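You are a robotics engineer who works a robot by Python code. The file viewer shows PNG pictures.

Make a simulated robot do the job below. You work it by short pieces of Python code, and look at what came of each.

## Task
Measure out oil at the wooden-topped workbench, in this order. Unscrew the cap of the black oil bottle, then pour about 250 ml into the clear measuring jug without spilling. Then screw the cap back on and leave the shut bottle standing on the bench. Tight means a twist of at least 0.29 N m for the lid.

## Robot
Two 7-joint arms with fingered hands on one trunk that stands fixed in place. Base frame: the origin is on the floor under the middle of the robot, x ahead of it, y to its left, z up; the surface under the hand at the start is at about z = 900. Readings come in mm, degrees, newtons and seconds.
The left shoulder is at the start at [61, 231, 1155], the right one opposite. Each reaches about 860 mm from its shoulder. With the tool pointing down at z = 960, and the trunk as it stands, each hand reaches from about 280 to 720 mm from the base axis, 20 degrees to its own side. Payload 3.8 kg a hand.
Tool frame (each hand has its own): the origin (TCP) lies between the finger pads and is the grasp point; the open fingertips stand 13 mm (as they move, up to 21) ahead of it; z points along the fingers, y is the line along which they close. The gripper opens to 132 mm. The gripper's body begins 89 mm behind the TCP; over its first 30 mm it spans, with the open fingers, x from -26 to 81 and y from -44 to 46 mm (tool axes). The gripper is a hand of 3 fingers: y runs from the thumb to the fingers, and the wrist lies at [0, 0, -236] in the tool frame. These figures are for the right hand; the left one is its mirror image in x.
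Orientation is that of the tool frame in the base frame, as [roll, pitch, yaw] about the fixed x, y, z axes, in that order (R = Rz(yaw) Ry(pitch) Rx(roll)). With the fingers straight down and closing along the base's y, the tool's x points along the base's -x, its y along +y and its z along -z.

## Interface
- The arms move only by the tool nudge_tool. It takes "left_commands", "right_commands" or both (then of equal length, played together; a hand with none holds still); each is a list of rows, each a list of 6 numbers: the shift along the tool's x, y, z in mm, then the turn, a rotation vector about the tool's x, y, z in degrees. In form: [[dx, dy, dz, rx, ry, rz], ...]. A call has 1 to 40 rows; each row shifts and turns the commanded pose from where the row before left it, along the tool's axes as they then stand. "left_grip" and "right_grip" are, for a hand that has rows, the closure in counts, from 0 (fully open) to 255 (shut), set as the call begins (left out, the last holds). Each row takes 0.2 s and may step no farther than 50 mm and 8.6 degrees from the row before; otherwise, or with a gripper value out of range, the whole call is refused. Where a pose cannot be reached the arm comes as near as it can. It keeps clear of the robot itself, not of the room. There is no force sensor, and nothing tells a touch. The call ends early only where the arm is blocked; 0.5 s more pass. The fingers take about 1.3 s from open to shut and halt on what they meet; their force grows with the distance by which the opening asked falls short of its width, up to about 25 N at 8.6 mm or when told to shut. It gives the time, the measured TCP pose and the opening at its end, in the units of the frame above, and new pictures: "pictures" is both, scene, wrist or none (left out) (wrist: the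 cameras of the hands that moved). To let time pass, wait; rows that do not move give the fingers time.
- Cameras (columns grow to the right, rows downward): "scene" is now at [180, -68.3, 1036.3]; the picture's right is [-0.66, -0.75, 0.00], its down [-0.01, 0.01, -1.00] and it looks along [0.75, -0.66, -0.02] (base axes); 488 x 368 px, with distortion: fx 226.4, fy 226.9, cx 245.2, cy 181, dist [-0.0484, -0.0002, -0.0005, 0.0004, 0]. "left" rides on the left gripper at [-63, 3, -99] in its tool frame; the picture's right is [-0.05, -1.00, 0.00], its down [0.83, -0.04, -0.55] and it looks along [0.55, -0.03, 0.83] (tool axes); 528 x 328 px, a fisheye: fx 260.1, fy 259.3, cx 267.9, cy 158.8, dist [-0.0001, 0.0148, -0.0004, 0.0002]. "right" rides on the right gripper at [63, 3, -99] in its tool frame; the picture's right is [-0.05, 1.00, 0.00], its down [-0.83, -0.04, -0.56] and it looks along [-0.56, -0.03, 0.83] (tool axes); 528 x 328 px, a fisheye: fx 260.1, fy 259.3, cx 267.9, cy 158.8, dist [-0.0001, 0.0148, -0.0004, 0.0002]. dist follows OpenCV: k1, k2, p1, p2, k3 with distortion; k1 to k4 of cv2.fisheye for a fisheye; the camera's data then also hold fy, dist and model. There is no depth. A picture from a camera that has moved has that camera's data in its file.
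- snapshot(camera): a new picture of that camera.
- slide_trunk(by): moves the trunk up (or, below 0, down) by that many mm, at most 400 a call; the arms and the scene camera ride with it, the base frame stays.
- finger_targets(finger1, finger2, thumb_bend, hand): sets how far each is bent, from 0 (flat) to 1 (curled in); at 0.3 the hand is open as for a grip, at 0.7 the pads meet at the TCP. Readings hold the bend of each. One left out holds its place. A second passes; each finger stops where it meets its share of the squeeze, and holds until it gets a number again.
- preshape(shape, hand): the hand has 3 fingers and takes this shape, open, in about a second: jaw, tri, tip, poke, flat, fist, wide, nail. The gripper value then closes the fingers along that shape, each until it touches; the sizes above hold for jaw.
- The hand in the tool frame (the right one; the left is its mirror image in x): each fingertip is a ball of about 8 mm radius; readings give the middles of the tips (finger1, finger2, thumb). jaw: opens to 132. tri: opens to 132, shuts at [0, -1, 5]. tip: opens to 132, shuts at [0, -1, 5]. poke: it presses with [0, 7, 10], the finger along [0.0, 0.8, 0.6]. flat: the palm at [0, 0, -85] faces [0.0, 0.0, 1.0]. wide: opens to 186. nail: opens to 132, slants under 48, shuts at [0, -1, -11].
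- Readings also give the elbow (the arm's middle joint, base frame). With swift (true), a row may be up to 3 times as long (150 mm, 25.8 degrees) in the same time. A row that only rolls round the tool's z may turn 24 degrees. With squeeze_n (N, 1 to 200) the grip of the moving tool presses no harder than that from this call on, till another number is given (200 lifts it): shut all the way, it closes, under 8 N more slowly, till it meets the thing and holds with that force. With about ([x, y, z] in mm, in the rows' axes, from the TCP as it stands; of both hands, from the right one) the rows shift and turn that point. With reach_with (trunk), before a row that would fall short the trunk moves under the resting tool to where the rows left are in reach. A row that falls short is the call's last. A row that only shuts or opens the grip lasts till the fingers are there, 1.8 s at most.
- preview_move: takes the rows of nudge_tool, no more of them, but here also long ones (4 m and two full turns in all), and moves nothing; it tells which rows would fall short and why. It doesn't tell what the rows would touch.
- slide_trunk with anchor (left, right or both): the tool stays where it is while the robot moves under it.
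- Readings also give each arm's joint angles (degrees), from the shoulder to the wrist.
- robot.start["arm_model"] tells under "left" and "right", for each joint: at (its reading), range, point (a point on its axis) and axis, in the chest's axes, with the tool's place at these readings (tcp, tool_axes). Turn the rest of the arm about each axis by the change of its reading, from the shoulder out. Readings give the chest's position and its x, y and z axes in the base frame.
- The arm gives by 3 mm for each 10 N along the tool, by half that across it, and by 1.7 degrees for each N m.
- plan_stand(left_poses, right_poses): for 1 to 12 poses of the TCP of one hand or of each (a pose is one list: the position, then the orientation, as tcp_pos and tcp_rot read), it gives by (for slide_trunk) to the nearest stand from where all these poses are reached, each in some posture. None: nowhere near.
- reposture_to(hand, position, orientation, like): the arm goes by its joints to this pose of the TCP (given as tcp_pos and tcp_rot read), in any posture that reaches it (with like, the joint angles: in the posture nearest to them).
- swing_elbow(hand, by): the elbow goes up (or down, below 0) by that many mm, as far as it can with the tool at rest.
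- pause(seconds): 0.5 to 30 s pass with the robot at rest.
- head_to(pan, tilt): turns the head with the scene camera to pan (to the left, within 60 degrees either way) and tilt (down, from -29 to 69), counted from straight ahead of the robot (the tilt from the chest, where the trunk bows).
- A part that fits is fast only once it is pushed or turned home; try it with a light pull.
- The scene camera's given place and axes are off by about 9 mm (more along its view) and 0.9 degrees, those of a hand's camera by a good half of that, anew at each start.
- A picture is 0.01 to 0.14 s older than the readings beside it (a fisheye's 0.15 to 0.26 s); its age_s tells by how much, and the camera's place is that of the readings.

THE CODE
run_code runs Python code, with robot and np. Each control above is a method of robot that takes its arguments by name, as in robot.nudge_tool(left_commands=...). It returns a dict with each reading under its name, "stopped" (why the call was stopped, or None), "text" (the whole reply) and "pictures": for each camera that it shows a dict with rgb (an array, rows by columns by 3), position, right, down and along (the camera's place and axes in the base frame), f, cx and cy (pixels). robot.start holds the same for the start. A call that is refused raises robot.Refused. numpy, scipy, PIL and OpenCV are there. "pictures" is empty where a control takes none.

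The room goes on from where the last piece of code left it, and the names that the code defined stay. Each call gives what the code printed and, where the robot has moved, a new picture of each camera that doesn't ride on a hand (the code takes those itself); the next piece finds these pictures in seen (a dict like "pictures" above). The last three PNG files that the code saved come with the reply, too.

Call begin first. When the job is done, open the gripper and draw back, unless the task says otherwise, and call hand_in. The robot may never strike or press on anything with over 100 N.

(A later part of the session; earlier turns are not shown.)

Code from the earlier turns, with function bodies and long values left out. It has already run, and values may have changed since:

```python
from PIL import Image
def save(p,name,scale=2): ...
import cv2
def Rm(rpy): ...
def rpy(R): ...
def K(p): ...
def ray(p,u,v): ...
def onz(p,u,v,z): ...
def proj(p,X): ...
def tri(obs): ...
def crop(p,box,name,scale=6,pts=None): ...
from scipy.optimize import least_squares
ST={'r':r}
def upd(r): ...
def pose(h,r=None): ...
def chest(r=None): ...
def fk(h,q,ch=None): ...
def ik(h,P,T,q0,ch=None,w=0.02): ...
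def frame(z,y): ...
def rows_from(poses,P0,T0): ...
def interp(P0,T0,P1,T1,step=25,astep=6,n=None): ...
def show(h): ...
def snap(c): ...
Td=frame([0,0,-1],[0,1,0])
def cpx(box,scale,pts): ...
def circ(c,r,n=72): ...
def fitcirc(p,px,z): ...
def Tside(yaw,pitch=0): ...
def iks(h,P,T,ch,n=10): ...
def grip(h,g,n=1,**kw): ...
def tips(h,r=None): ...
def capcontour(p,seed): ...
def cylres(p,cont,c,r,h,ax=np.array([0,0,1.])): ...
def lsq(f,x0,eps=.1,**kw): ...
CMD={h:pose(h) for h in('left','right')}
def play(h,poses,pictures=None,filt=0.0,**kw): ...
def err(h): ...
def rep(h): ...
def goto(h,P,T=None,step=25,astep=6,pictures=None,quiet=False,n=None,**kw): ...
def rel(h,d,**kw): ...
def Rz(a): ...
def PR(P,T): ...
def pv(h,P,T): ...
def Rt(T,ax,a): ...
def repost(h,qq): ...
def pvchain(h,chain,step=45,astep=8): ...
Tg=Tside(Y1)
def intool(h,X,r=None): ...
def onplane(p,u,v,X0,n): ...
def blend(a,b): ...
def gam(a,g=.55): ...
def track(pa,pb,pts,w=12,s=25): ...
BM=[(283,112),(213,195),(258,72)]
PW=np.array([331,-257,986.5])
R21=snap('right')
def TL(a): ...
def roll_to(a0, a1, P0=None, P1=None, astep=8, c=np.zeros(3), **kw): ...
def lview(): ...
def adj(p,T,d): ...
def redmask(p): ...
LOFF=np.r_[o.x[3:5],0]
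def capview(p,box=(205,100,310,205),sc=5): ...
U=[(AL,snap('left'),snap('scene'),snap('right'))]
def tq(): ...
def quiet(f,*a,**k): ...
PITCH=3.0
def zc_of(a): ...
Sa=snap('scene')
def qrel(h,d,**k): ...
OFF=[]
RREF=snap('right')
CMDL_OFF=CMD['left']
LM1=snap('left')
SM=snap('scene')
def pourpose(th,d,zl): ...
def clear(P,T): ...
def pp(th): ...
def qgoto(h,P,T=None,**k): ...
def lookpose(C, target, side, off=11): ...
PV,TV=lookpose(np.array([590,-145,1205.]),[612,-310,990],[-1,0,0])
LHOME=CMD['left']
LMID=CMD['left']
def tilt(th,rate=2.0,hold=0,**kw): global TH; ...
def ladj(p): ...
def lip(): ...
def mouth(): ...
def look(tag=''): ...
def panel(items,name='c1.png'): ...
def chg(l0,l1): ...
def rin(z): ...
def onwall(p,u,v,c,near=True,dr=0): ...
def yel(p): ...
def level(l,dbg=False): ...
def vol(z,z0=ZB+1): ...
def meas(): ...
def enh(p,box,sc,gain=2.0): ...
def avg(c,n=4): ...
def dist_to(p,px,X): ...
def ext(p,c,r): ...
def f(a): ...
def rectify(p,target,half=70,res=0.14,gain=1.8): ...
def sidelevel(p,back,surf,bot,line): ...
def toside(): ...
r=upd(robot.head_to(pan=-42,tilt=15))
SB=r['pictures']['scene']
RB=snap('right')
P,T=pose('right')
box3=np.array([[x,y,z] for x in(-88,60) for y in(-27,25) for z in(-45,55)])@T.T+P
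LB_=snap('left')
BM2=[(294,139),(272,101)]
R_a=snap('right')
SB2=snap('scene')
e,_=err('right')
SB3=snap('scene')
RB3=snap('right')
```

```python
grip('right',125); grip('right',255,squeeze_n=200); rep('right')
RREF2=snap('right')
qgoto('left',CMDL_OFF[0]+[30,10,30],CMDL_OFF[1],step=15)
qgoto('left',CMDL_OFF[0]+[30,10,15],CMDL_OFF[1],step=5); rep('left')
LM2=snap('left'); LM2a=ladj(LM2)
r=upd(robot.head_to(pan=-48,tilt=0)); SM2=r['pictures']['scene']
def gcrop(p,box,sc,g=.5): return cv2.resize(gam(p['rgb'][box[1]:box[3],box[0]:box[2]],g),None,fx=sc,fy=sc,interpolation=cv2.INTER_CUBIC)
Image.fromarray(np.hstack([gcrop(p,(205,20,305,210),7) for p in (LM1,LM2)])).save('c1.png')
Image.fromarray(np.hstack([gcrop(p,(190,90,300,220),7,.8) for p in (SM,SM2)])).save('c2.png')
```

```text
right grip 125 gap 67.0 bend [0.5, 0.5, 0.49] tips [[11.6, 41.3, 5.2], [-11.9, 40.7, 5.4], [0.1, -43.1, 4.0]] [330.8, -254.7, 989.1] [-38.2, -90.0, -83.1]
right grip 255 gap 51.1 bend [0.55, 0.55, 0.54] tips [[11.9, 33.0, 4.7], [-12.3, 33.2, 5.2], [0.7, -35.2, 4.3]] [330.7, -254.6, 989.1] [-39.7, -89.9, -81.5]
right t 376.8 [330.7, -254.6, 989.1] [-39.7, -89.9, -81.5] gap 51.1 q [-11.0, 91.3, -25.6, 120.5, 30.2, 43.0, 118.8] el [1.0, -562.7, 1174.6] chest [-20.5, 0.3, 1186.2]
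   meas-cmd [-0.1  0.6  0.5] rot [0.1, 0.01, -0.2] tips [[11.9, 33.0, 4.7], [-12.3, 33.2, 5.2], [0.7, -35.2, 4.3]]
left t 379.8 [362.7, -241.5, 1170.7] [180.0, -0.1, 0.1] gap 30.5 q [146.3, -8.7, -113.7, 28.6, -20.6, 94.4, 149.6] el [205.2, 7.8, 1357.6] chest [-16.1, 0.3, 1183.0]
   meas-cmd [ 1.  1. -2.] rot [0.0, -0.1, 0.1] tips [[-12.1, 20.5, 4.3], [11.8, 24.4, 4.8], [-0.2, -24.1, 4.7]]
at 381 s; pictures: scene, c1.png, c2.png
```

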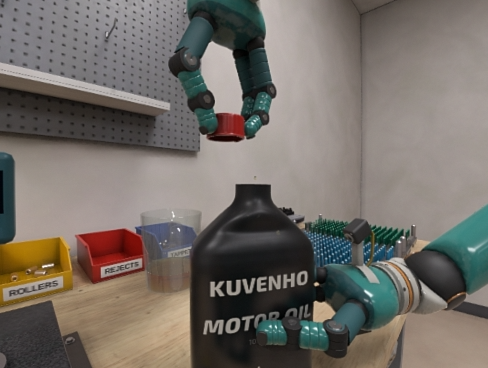

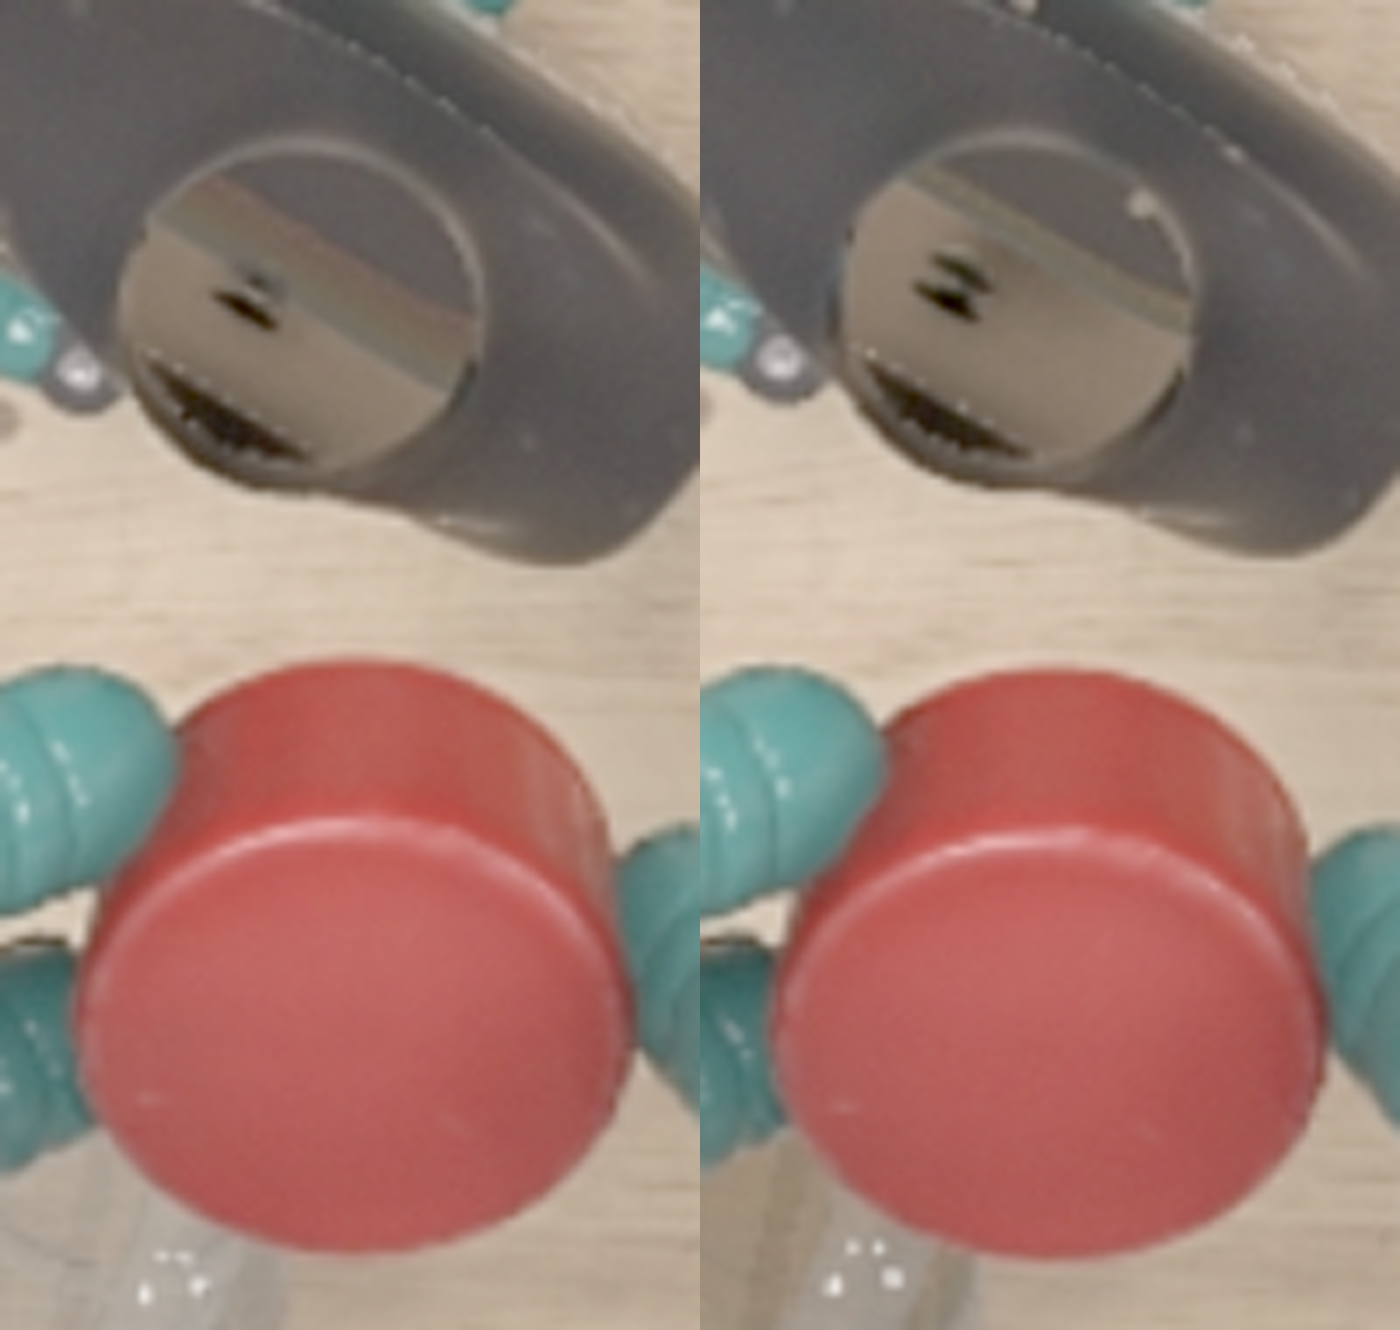

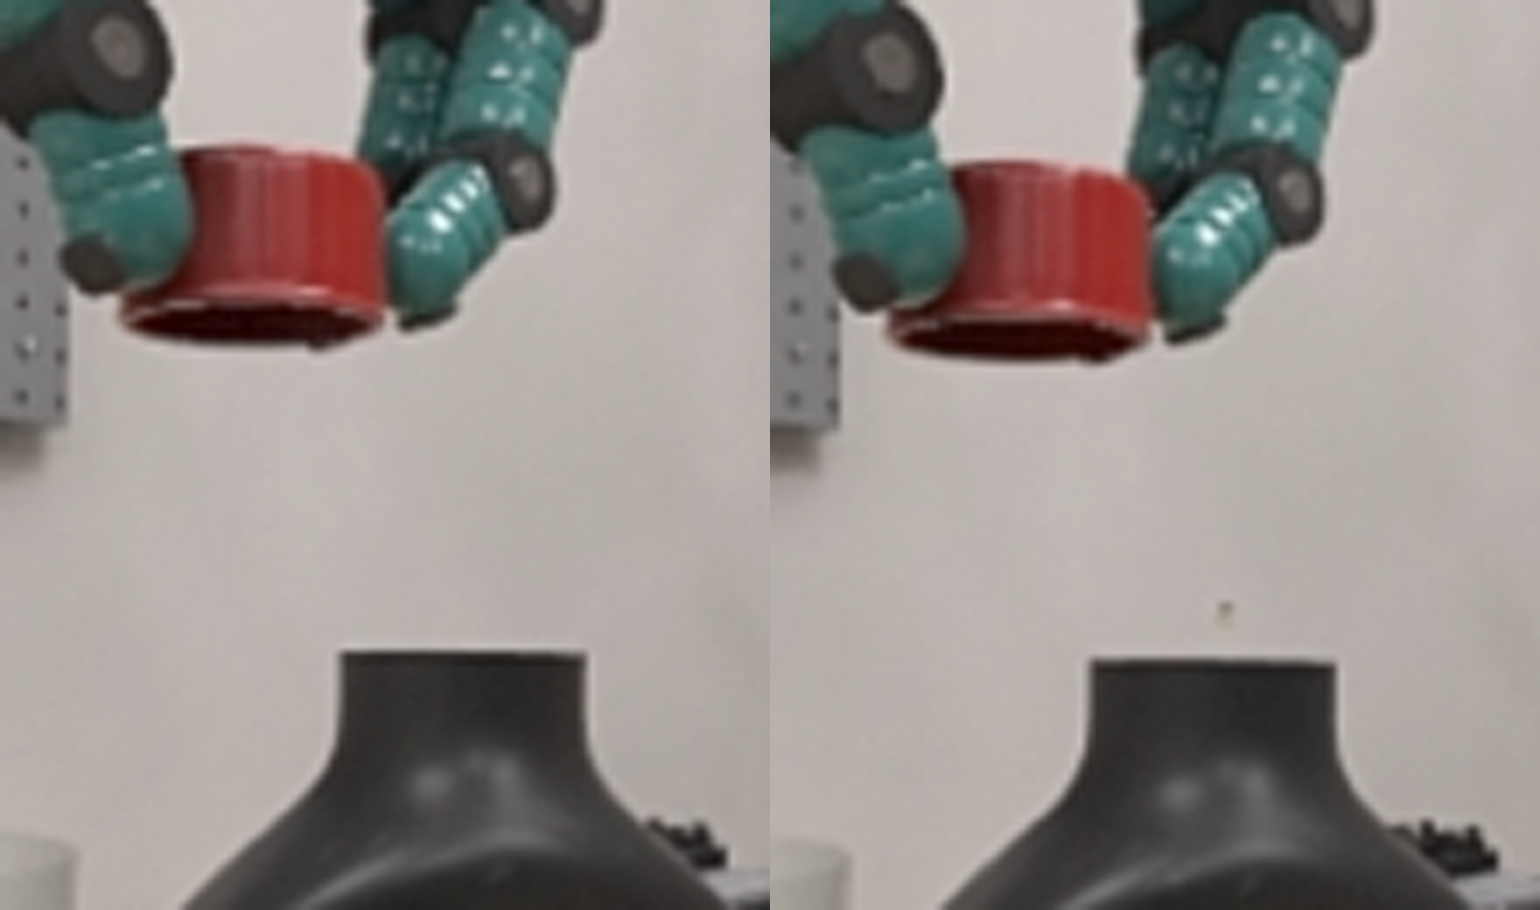

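```python
DL=np.array([0.2,2.0,0.5])
qgoto('left',CMDL_OFF[0]+DL,CMDL_OFF[1],step=8); La2=snap('left')
qgoto('left',OFF[0][0][0]+DL,CMDL_OFF[1],step=5); rep('left'); print('ref',OFF[0][3]['left_tcp_pos'])
Sx=snap('scene'); Lx=snap('left')
Image.fromarray(np.hstack([gcrop(p,(215,130,300,215),9,.8) for p in (OFF[0][1],Sx)])).save('c2.png')
Image.fromarray(np.vstack([np.hstack([gcrop(p,(185,10,335,150),5) for p in (OFF[2][2],La2)]),np.hstack([gcrop(p,(185,10,335,150),5) for p in (OFF[0][2],Lx)])])).save('c1.png')
```

```text
left t 383.9 [333.1, -248.1, 1136.7] [179.9, -0.2, 0.2] gap 31.1 q [149.4, -5.5, -112.2, 45.0, -20.0, 83.2, 155.0] el [197.0, 18.5, 1380.1] chest [-16.5, 0.5, 1183.1]
   meas-cmd [1.2 2.4 3.5] rot [-0.1, -0.2, 0.2] tips [[-12.1, 20.5, 4.3], [11.8, 24.4, 4.8], [0.5, -22.2, 4.7]]
ref [333.2, -253.2, 1132.1]
at 384 s; pictures: scene, c2.png, c1.png
```

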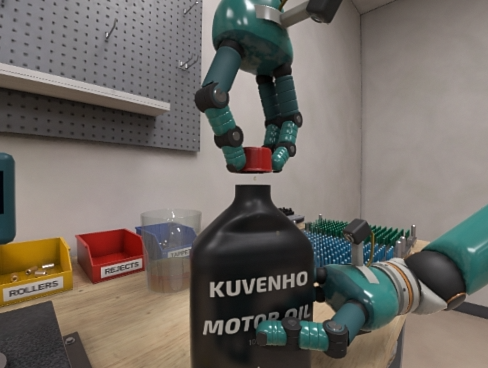

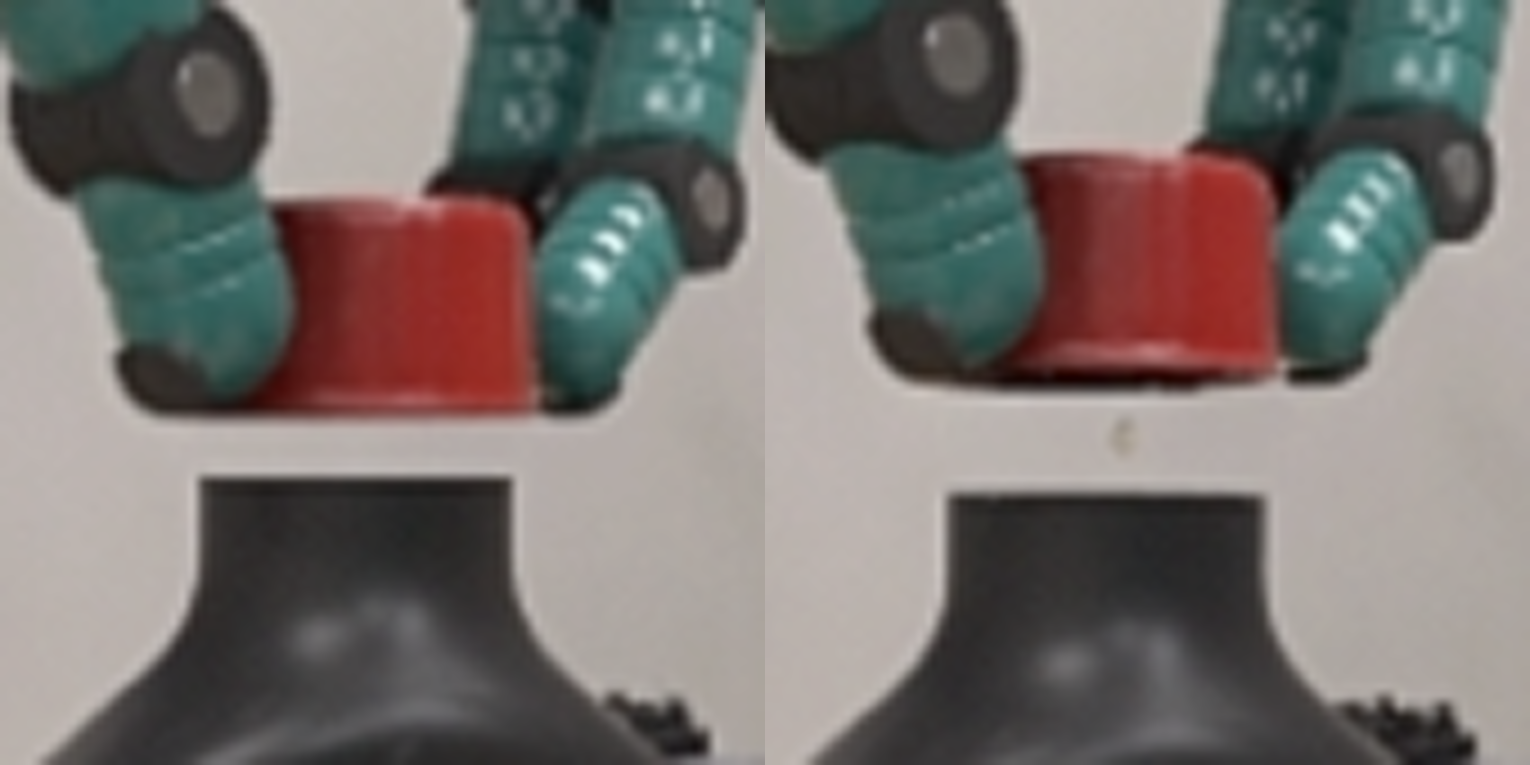

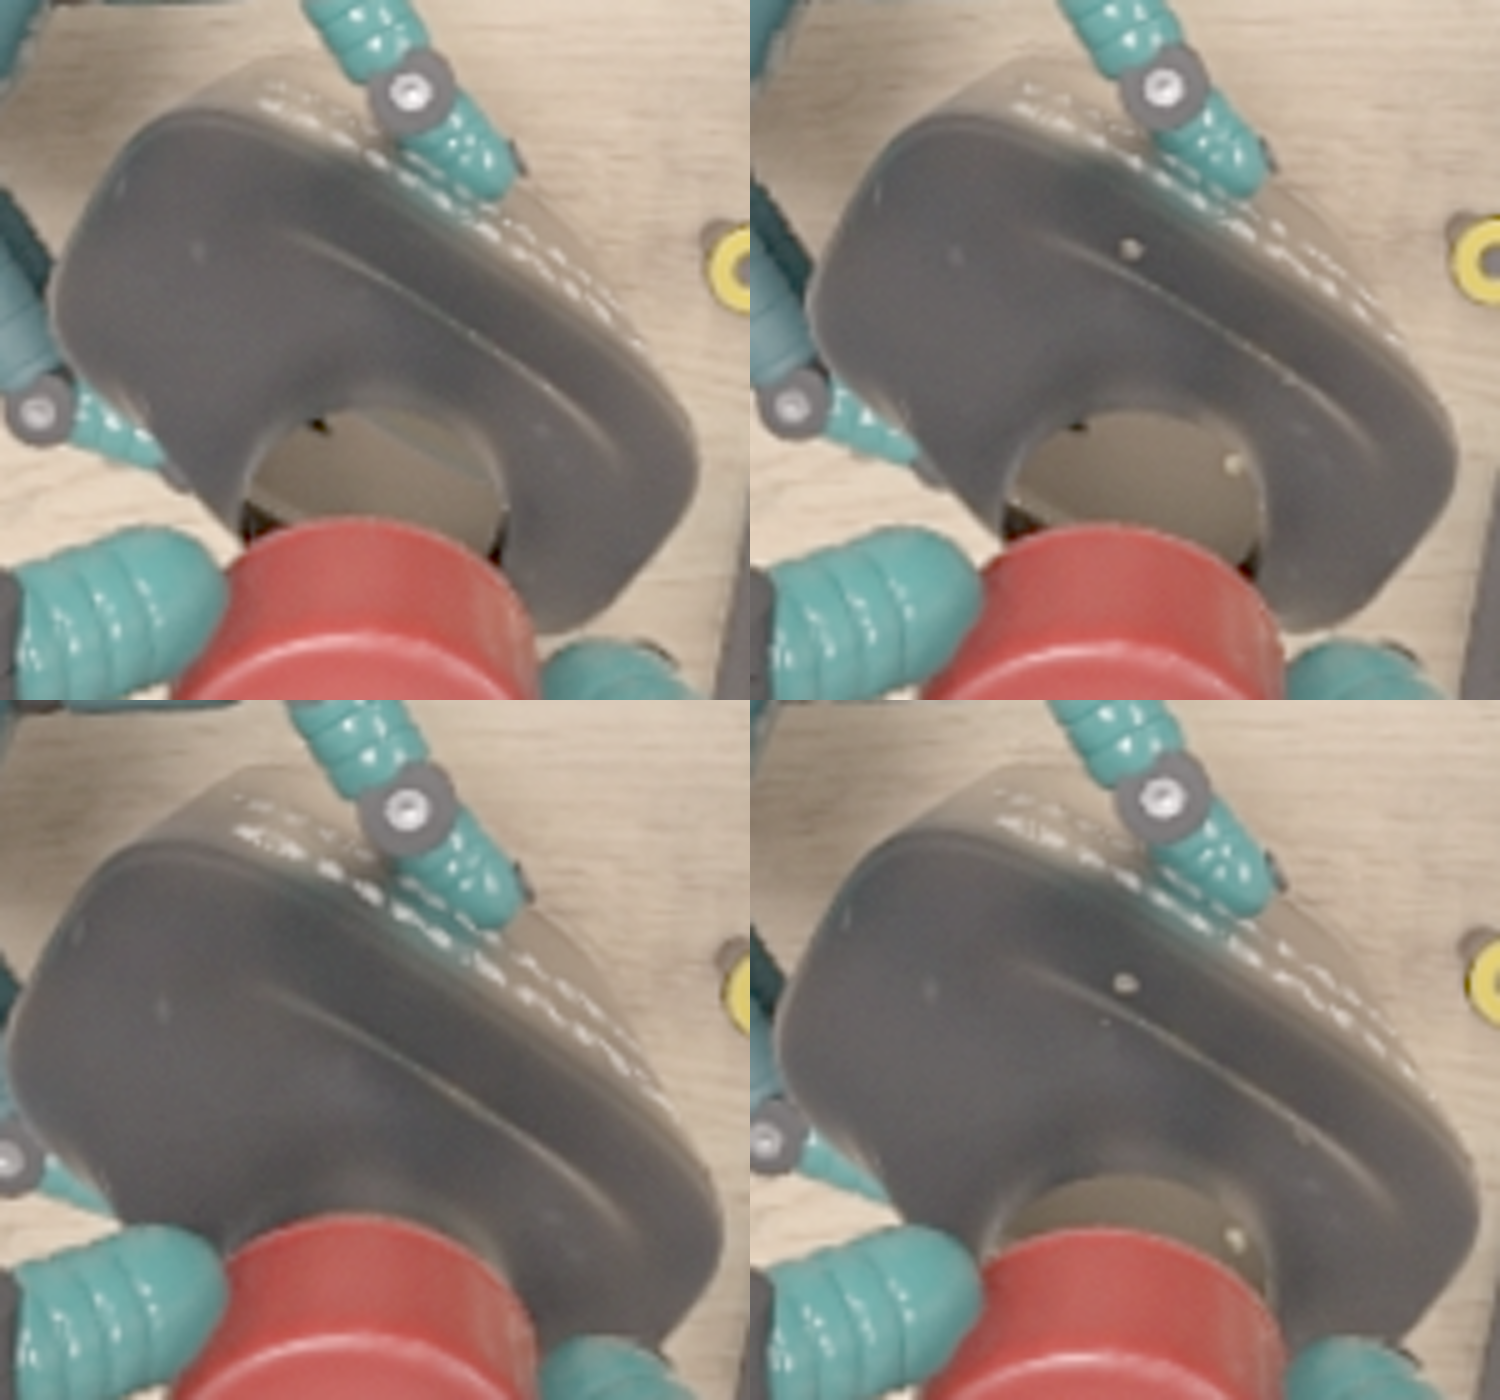

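```python
qrel('left',[0,0,12],step=3); rep('left')
Sx=avg('scene'); Lx=avg('left')
Image.fromarray(np.hstack([gcrop(p,(215,120,300,215),9,.8) for p in (OFF[1][1],Sx)])).save('c2.png')
Image.fromarray(np.hstack([gcrop(p,(195,70,315,210),6) for p in (OFF[1][2],Lx)])).save('c1.png')
print(track(RREF2,snap('right'),[(287,117),(262,80)]))
```

```text
left t 385.0 [333.8, -249.0, 1143.9] [180.0, -0.1, 0.1] gap 31.2 q [149.5, -5.7, -111.9, 43.3, -20.0, 84.9, 154.6] el [194.7, 16.0, 1379.0] chest [-16.1, 0.3, 1183.0]
   meas-cmd [ 1.9  1.5 -1.3] rot [0.0, -0.1, 0.1] tips [[-12.1, 20.5, 4.3], [11.8, 24.4, 4.8], [0.5, -22.2, 4.7]]
[(0.5, -0.1, 0.99), (0.6, -0.2, 0.98)]
at 385 s; pictures: scene, c2.png, c1.png
```

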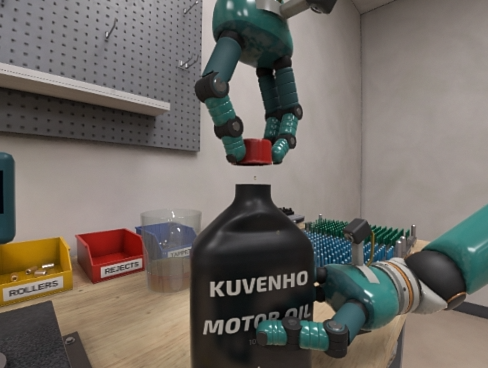

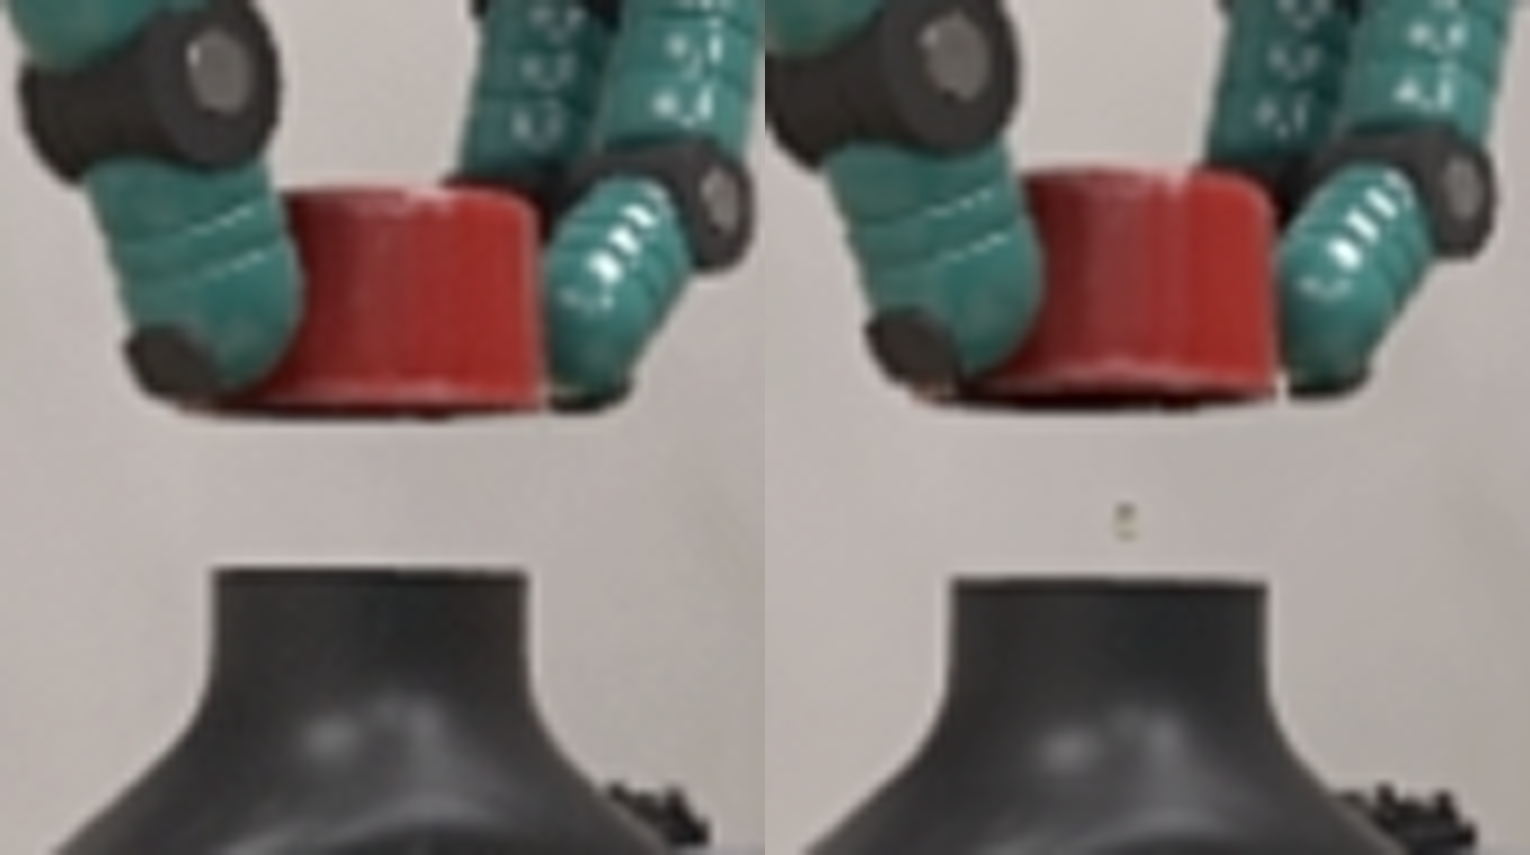

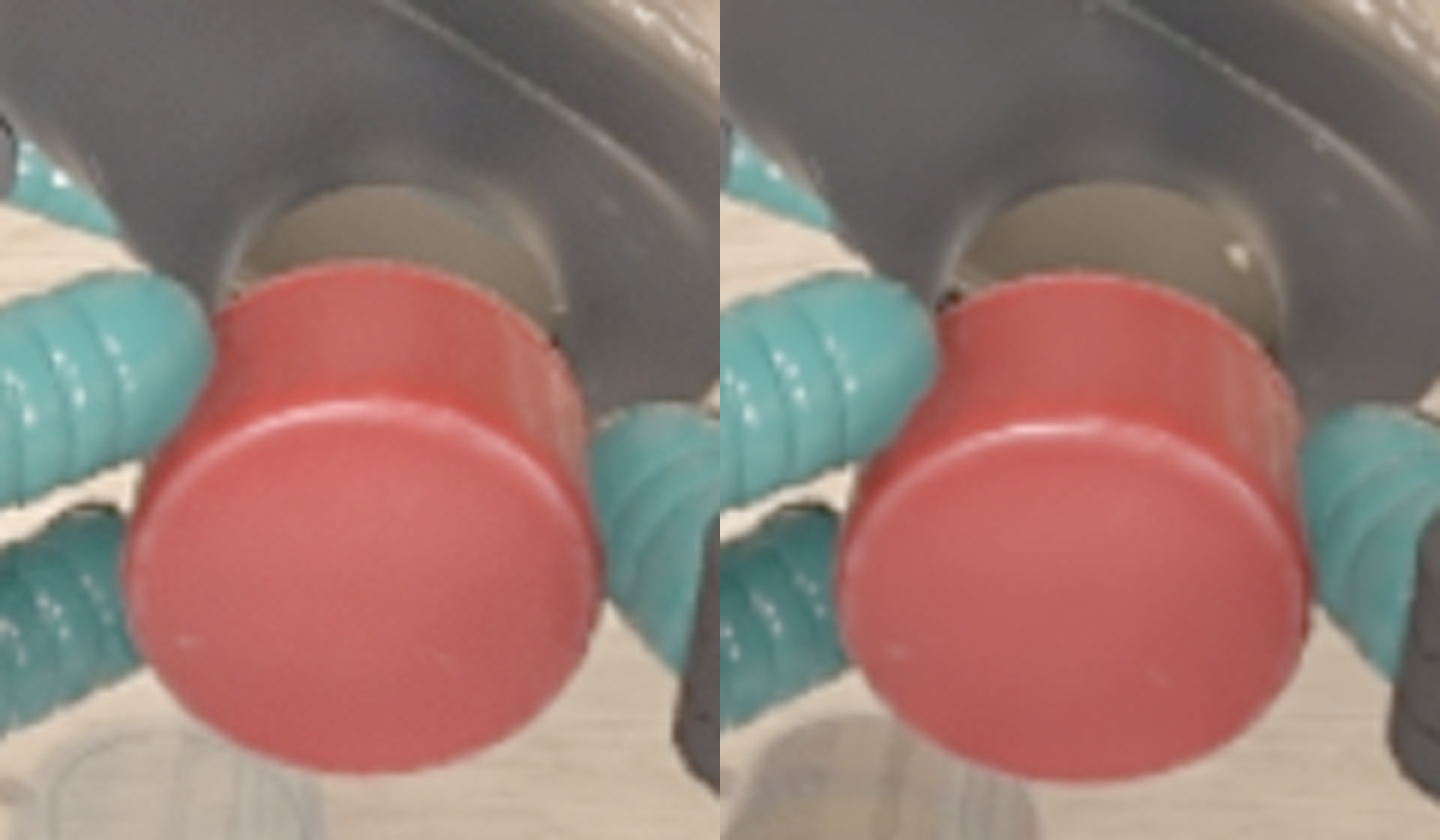

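```python
def subedge(p,cont):
    a=p['rgb'].astype(np.float32); f=cv2.GaussianBlur(a[...,0]-a[...,1],(0,0),.6); c=cont.mean(0); out=[]
    from scipy.ndimage import map_coordinates
    for q in cont[::2]:
        n=(q-c)/np.linalg.norm(q-c); ts=np.arange(-4,4,.1); v=map_coordinates(f,[q[1]+ts*n[1],q[0]+ts*n[0]],order=1); g=np.gradient(v); w=np.clip(-g,0,None)**3
        out.append(q+n*(ts*w).sum()/w.sum())
    return np.array(out)
def capmodel(a,R_=18.6,RF=19.8,H_=23.5):
    ax=np.array([np.tan(np.radians(a[3])),np.tan(np.radians(a[4])),1]); ax/=np.linalg.norm(ax)
    e1=np.cross([0,1,0],ax);e1/=np.linalg.norm(e1);e2=np.cross(ax,e1);t=np.linspace(0,2*np.pi,120,endpoint=False); ring=np.outer(np.cos(t),e1)+np.outer(np.sin(t),e2)
    c=a[:3]; return np.vstack([c+ring*RF,c+ring*RF+ax*1.0,c+ring*R_+ax*(H_-2),c+ring*(R_-.6)+ax*(H_-.6),c+ring*(R_-2)+ax*H_])
def capfit(p,x0):
    cont=subedge(p,capcontour(p,(256,165)))
    # leave out points next to the fingers
    a=p['rgb'].astype(float); teal=cv2.dilate((a[...,1]>a[...,0]+12).astype(np.uint8),np.ones((5,5),np.uint8))
    cont=np.array([q for q in cont if not teal[int(round(q[1])),int(round(q[0]))]])
    def f(a):
        hull=cv2.convexHull(proj(p,capmodel(a)).astype(np.float32)); return np.array([cv2.pointPolygonTest(hull,(float(u),float(v)),True) for u,v in cont])
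    o=lsq(f,np.array(x0,float),loss='soft_l1',f_scale=.5); return o.x,np.std(o.fun)
def toolcam():
    # left camera in its tool frame
    p=dict(Lx); P,T=pose('left')
    for k in('right','down','along'): p[k]=Td@(T.T@Lx[k])
    p['position']=Td@(T.T@(Lx['position']-P)+LOFF); return p
TC=toolcam(); Rw=Rz(180)
for k in('right','down','along','position'): TC[k]=Rw@TC[k]
for n,p in (('thread',U[-1][1]),('off0',OFF[0][2]),('off1',OFF[1][2]),('off2',OFF[2][2]),('LM2',LM2),('now',Lx)):
    q=dict(TC); q['rgb']=p['rgb']; x,e=capfit(q,[0,0,-14,0,0]); print(n,x,round(e,2))
bx=(195,70,315,210)
for n,pts,dz in (('off1',[(232,285),(280,222),(330,192),(390,184),(450,198),(510,235),(552,300)],1142.1),('now',[(232,285),(280,220),(335,190),(390,183),(450,196),(510,232),(555,300)],1143.9)):
    X=np.array([onz(TC,u,v,1109-dz) for u,v in cpx(bx,6,pts)])[:,:2]
    o=least_squares(lambda a:np.linalg.norm(X-a[:2],axis=1)-16.2,[0,0]); print(n,'mouth',o.x,o.fun)
```

```text
thread [  6.5  -2.3 -22.    3.6   0.3] 0.46
off0 [  6.5  -2.5 -22.3   4.1   0.9] 0.34
off1 [  6.9  -2.2 -22.5   3.6   0.6] 0.59
off2 [  6.9  -2.3 -22.5   3.8   0.9] 0.36
LM2 [  7.7  -2.5 -22.7   4.7   0.6] 0.67
now [  7.5  -2.6 -22.1   5.4  -0.1] 0.28
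off1 mouth [ 0.8 -1. ] [-0.3 -0.1  0.3  0.2 -0.1 -0.2 -0.1]
now mouth [ 1.3 -0.9] [-0.1 -0.   0.2  0.1 -0.1 -0.1  0.1]
at 385 s; pictures: none, as the robot has not moved
```

```python
CT=np.array([3.3,0.3,0]); AL=-180
C0=np.array([331.5,-249.0,1166.0])
qgoto('left',C0-TL(AL)@CT,TL(AL),step=6)
M=[]
for b in (-180,-135,-90,-45,0,45,90,135):
    if b!=AL: quiet(roll_to,AL,b,C0,C0,c=CT,astep=8); AL=b
    M.append((AL,snap('left'),snap('scene'),pose('left'),CMD['left'])); print(AL,err('left'))
Image.fromarray(np.vstack([np.hstack([gcrop(m[1],(215,50,305,130),4) for m in M[i:i+4]]) for i in (0,4)])).save('c1.png')
Image.fromarray(np.vstack([np.hstack([gcrop(m[2],(222,100,287,200),6,.8) for m in M[i:i+4]]) for i in (0,4)])).save('c2.png')
```

```text
-180 (array([ 1.9,  2.2, -2.1]), array([-0.1, -0.1,  0.1]))
-135 (array([ 2. ,  0.4, -3. ]), array([-0.4,  0.1,  0.2]))
-90 (array([ 1.3,  1.1, -1.6]), array([-0.1, -0. ,  0.2]))
-45 (array([ 2.1,  0.3, -1.6]), array([-0.1,  0.2,  0.1]))
0 (array([1.3, 1.2, 0.7]), array([-0.,  0., -0.]))
45 (array([ 2.2,  0.1, -1. ]), array([ 0.1,  0.1, -0.1]))
90 (array([ 1.4,  1.1, -1. ]), array([ 0. , -0. ,  0.1]))
135 (array([ 2.1,  2.6, -2.4]), array([-0.1, -0.1, -0.2]))
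at 398 s; pictures: scene, c1.png, c2.png
```

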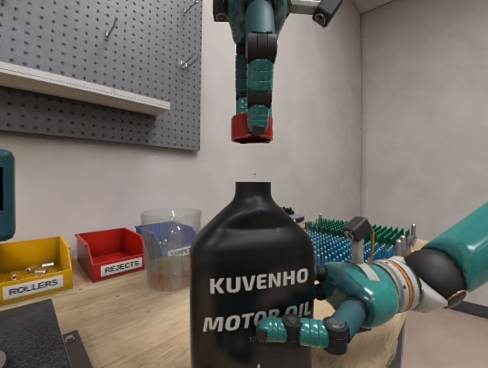

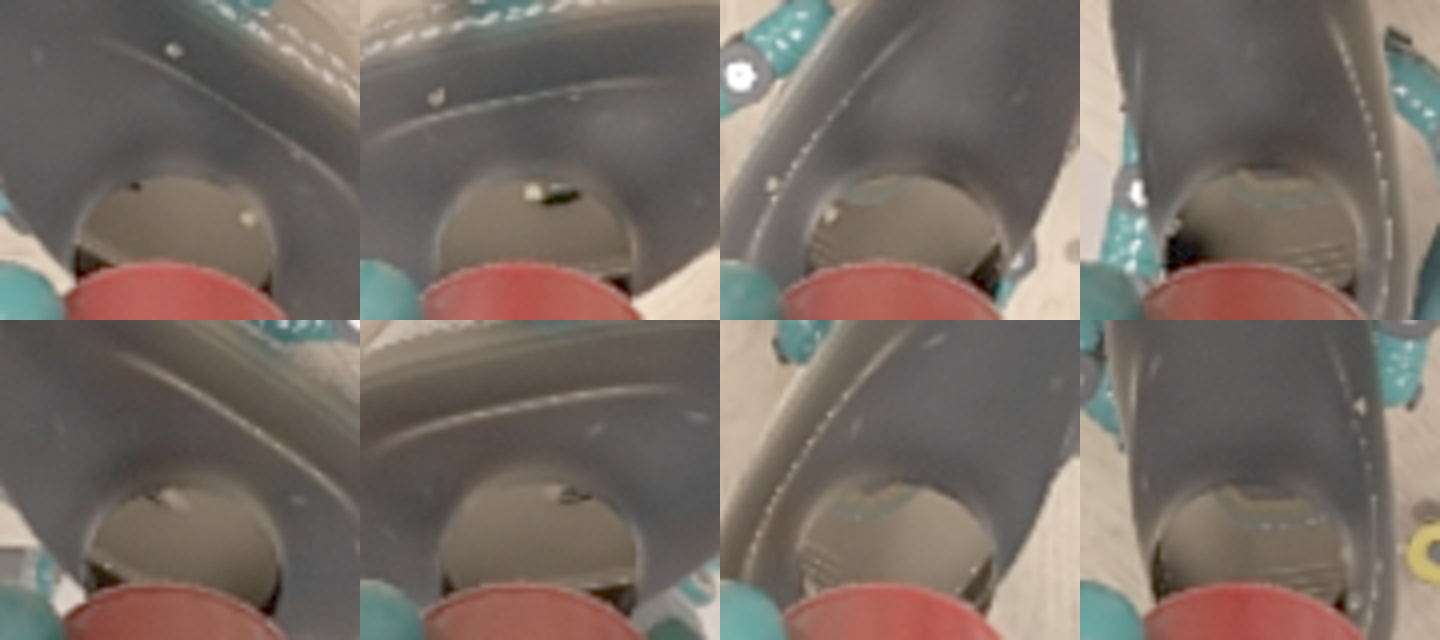

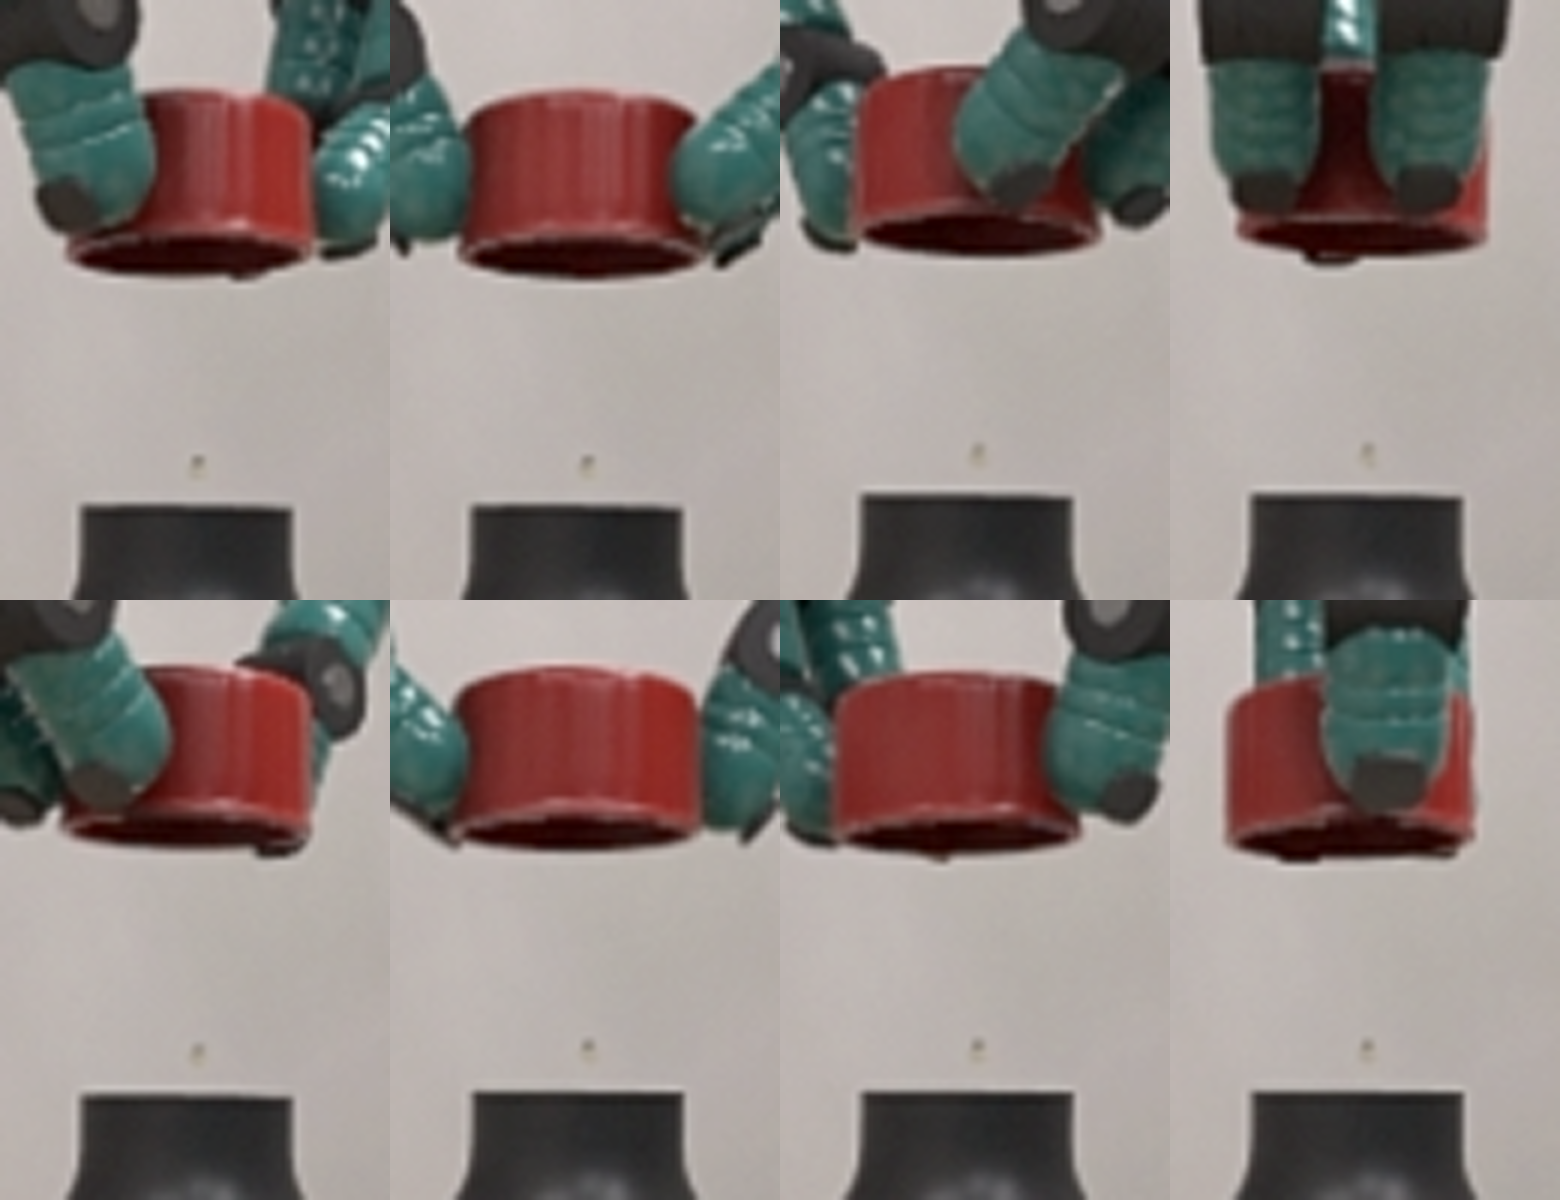

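```python
CT=np.array([4.0,1.2,0]); C1=np.array([332.1,-249.8,1166.0])
quiet(roll_to,AL,-188,None,C1,c=CT,astep=8); AL=-188
def capto(z,step=2):
    C1[2]=z; qgoto('left',C1-TL(AL)@CT,TL(AL),step=step)
DN=[]
capto(1146,4)
Sd=snap('scene')
for z in (1146,1140,1137,1134,1131):
    capto(z,1.5); sc=snap('scene'); DN.append(sc); e=err('left')[0]
    print(z,ST['r']['left_tcp_pos'],e,'cap',track(Sd,sc,[(264,150)],w=9,s=22),'label',track(Sd,sc,[(235,287)],w=10,s=8))
    if e[2]>1.2: break
Image.fromarray(np.hstack([gcrop(p,(222,125,287,205),5,.8) for p in DN])).save('c2.png')
```

```text
1146 [328.5, -248.0, 1145.0] [ 0.5  1.2 -1. ] cap [(-0.7, -0.0, 0.98)] label [(-0.0, -0.1, 1.0)]
1140 [329.1, -247.4, 1138.5] [ 1.1  1.8 -1.5] cap [(-0.5, 6.1, 0.98)] label [(0.0, -0.1, 1.0)]
1137 [327.6, -247.9, 1136.6] [-0.4  1.3 -0.4] cap [(0.9, 9.9, 0.99)] label [(0.1, 0.1, 1.0)]
1134 [327.3, -246.8, 1133.3] [-0.7  2.4 -0.7] cap [(0.2, 13.3, 0.97)] label [(0.0, -0.1, 1.0)]
1131 [329.1, -248.4, 1129.8] [ 1.1  0.8 -1.2] cap [(-0.2, 16.4, 0.96)] label [(-0.0, -0.1, 1.0)]
at 412 s; pictures: scene, c2.png
```

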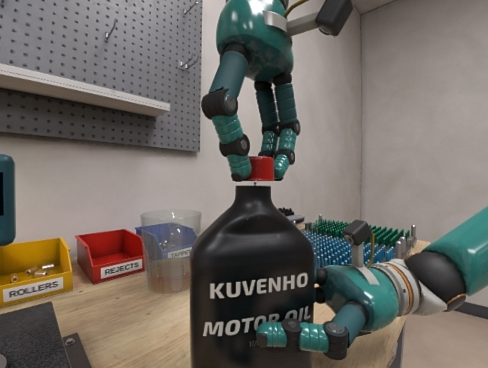

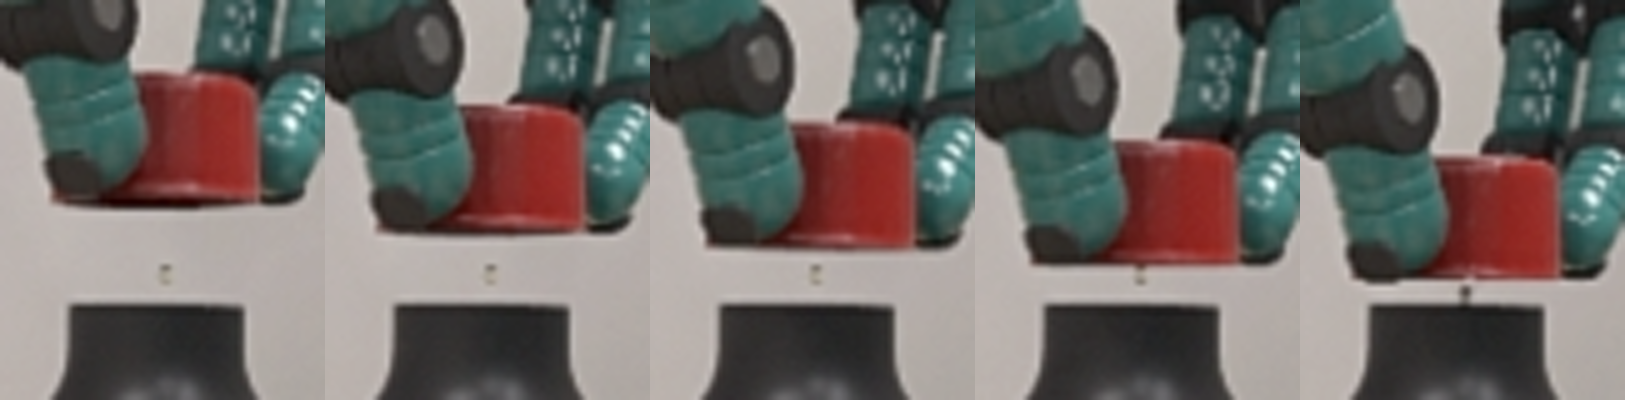

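```python
DN=[]
for z in (1128,1125,1123,1121.5,1120):
    capto(z,1.5); sc=snap('scene'); DN.append(sc); e=err('left')[0]
    print(z,ST['r']['left_tcp_pos'],e,'cap',track(Sd,sc,[(264,150)],w=9,s=32),'label',track(Sd,sc,[(235,287)],w=10,s=8))
    if e[2]>1.5: break
Image.fromarray(np.hstack([gcrop(p,(222,135,287,215),4,.8) for p in DN+[Sa]])).save('c2.png')
```

```text
1128 [328.9, -249.0, 1127.9] [ 0.9  0.2 -0.1] cap [(0.8, 18.6, 0.96)] label [(-0.0, -0.0, 1.0)]
1125 [330.6, -247.7, 1124.2] [ 2.6  1.5 -0.8] cap [(-0.3, 22.4, 0.9)] label [(0.0, -0.1, 1.0)]
1123 [328.8, -247.9, 1122.4] [ 0.8  1.3 -0.6] cap [(0.5, 25.0, 0.89)] label [(0.0, 0.4, 0.99)]
1121.5 [328.5, -247.3, 1121.3] [ 0.5  1.9 -0.2] cap [(0.4, 25.6, 0.91)] label [(-0.1, 0.1, 1.0)]
1120 [328.3, -247.2, 1120.9] [0.3 2.  0.9] cap [(0.1, 25.4, 0.92)] label [(-0.2, 0.2, 0.99)]
at 415 s; pictures: scene, c2.png
```

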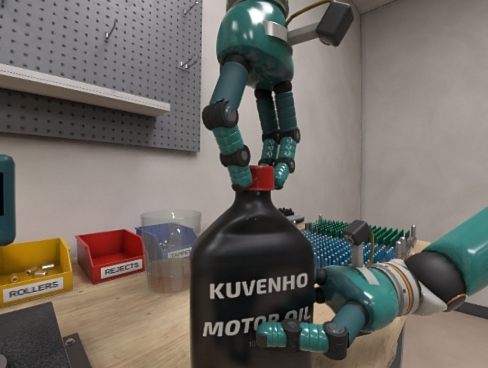

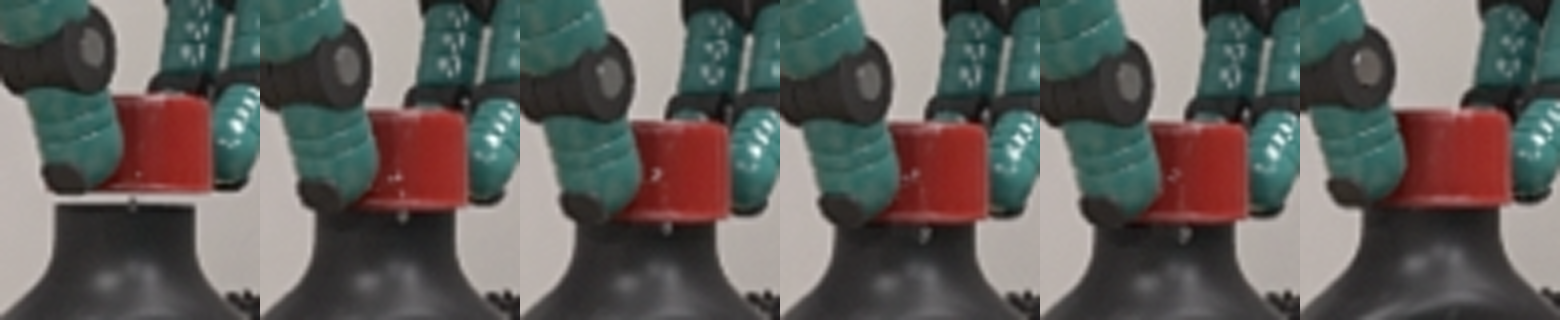

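```python
Z0=1120.5; A0=-188
def screw(b,astep=6):
    global AL
    C=np.r_[C1[:2],Z0-PITCH*(b-A0)/360]; quiet(roll_to,AL,b,None,C,c=CT,astep=astep); AL=b; tq()
SC=[]
for b in (-150,-90,-30,30,70,90):
    screw(b); sc=snap('scene'); SC.append((AL,snap('left'),sc,snap('right'))); print('   label',track(Sd,sc,[(235,287)],w=10,s=8),track(RREF2,SC[-1][3],[(287,117)]))
    if err('left')[1][2]>0.6: break
save(np.hstack([capview(u[1],sc=3) for u in SC[-4:]]),'c1.png',1)
Image.fromarray(np.hstack([gcrop(u[2],(222,135,287,215),4,.8) for u in SC])).save('c2.png')
```

```text
AL -150 t 416.8 L [0.9 1.4 0.7] [-0.15, -0.26, 0.3] R [0.1 0.4 0.4] [0.19, 0.05, -0.5] gap 30.8 51.4
   label [(-0.3, -0.2, 0.98)] [(-2.4, -0.0, 0.99)]
AL -90 t 419.2 L [0.8 1.3 0.7] [-0.2, 0.1, 0.3] R [-0.2  0.4  0.4] [-0.0, -0.0, -0.3] gap 30.8 51.4
   label [(-0.0, 0.2, 1.0)] [(-4.5, -0.1, 0.99)]
AL -30 t 421.6 L [0.4 1.8 0.2] [-0.41, 0.11, 0.0] R [-0.4  0.6  0.5] [0.0, -0.0, -0.2] gap 31.2 51.5
   label [(0.0, 3.4, 0.99)] [(-6.0, 0.7, 1.0)]
AL 30 t 424.0 L [ 1.2  2.1 -0.1] [0.12, -0.19, 0.1] R [-0.2  0.8  0.6] [0.0, -0.2, -0.2] gap 31.2 51.5
   label [(-0.8, 3.4, 0.98)] [(-6.3, -1.9, 0.99)]
AL 70 t 425.9 L [1.8 2.4 0.9] [-0.15, -0.16, 0.6] R [0.8 0.7 1.2] [0.09, -0.05, -0.6] gap 31.2 51.4
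   label [(-2.5, 3.3, 0.96)] [(-12.0, -2.3, 0.99)]
at 426 s; pictures: scene, c1.png, c2.png
```

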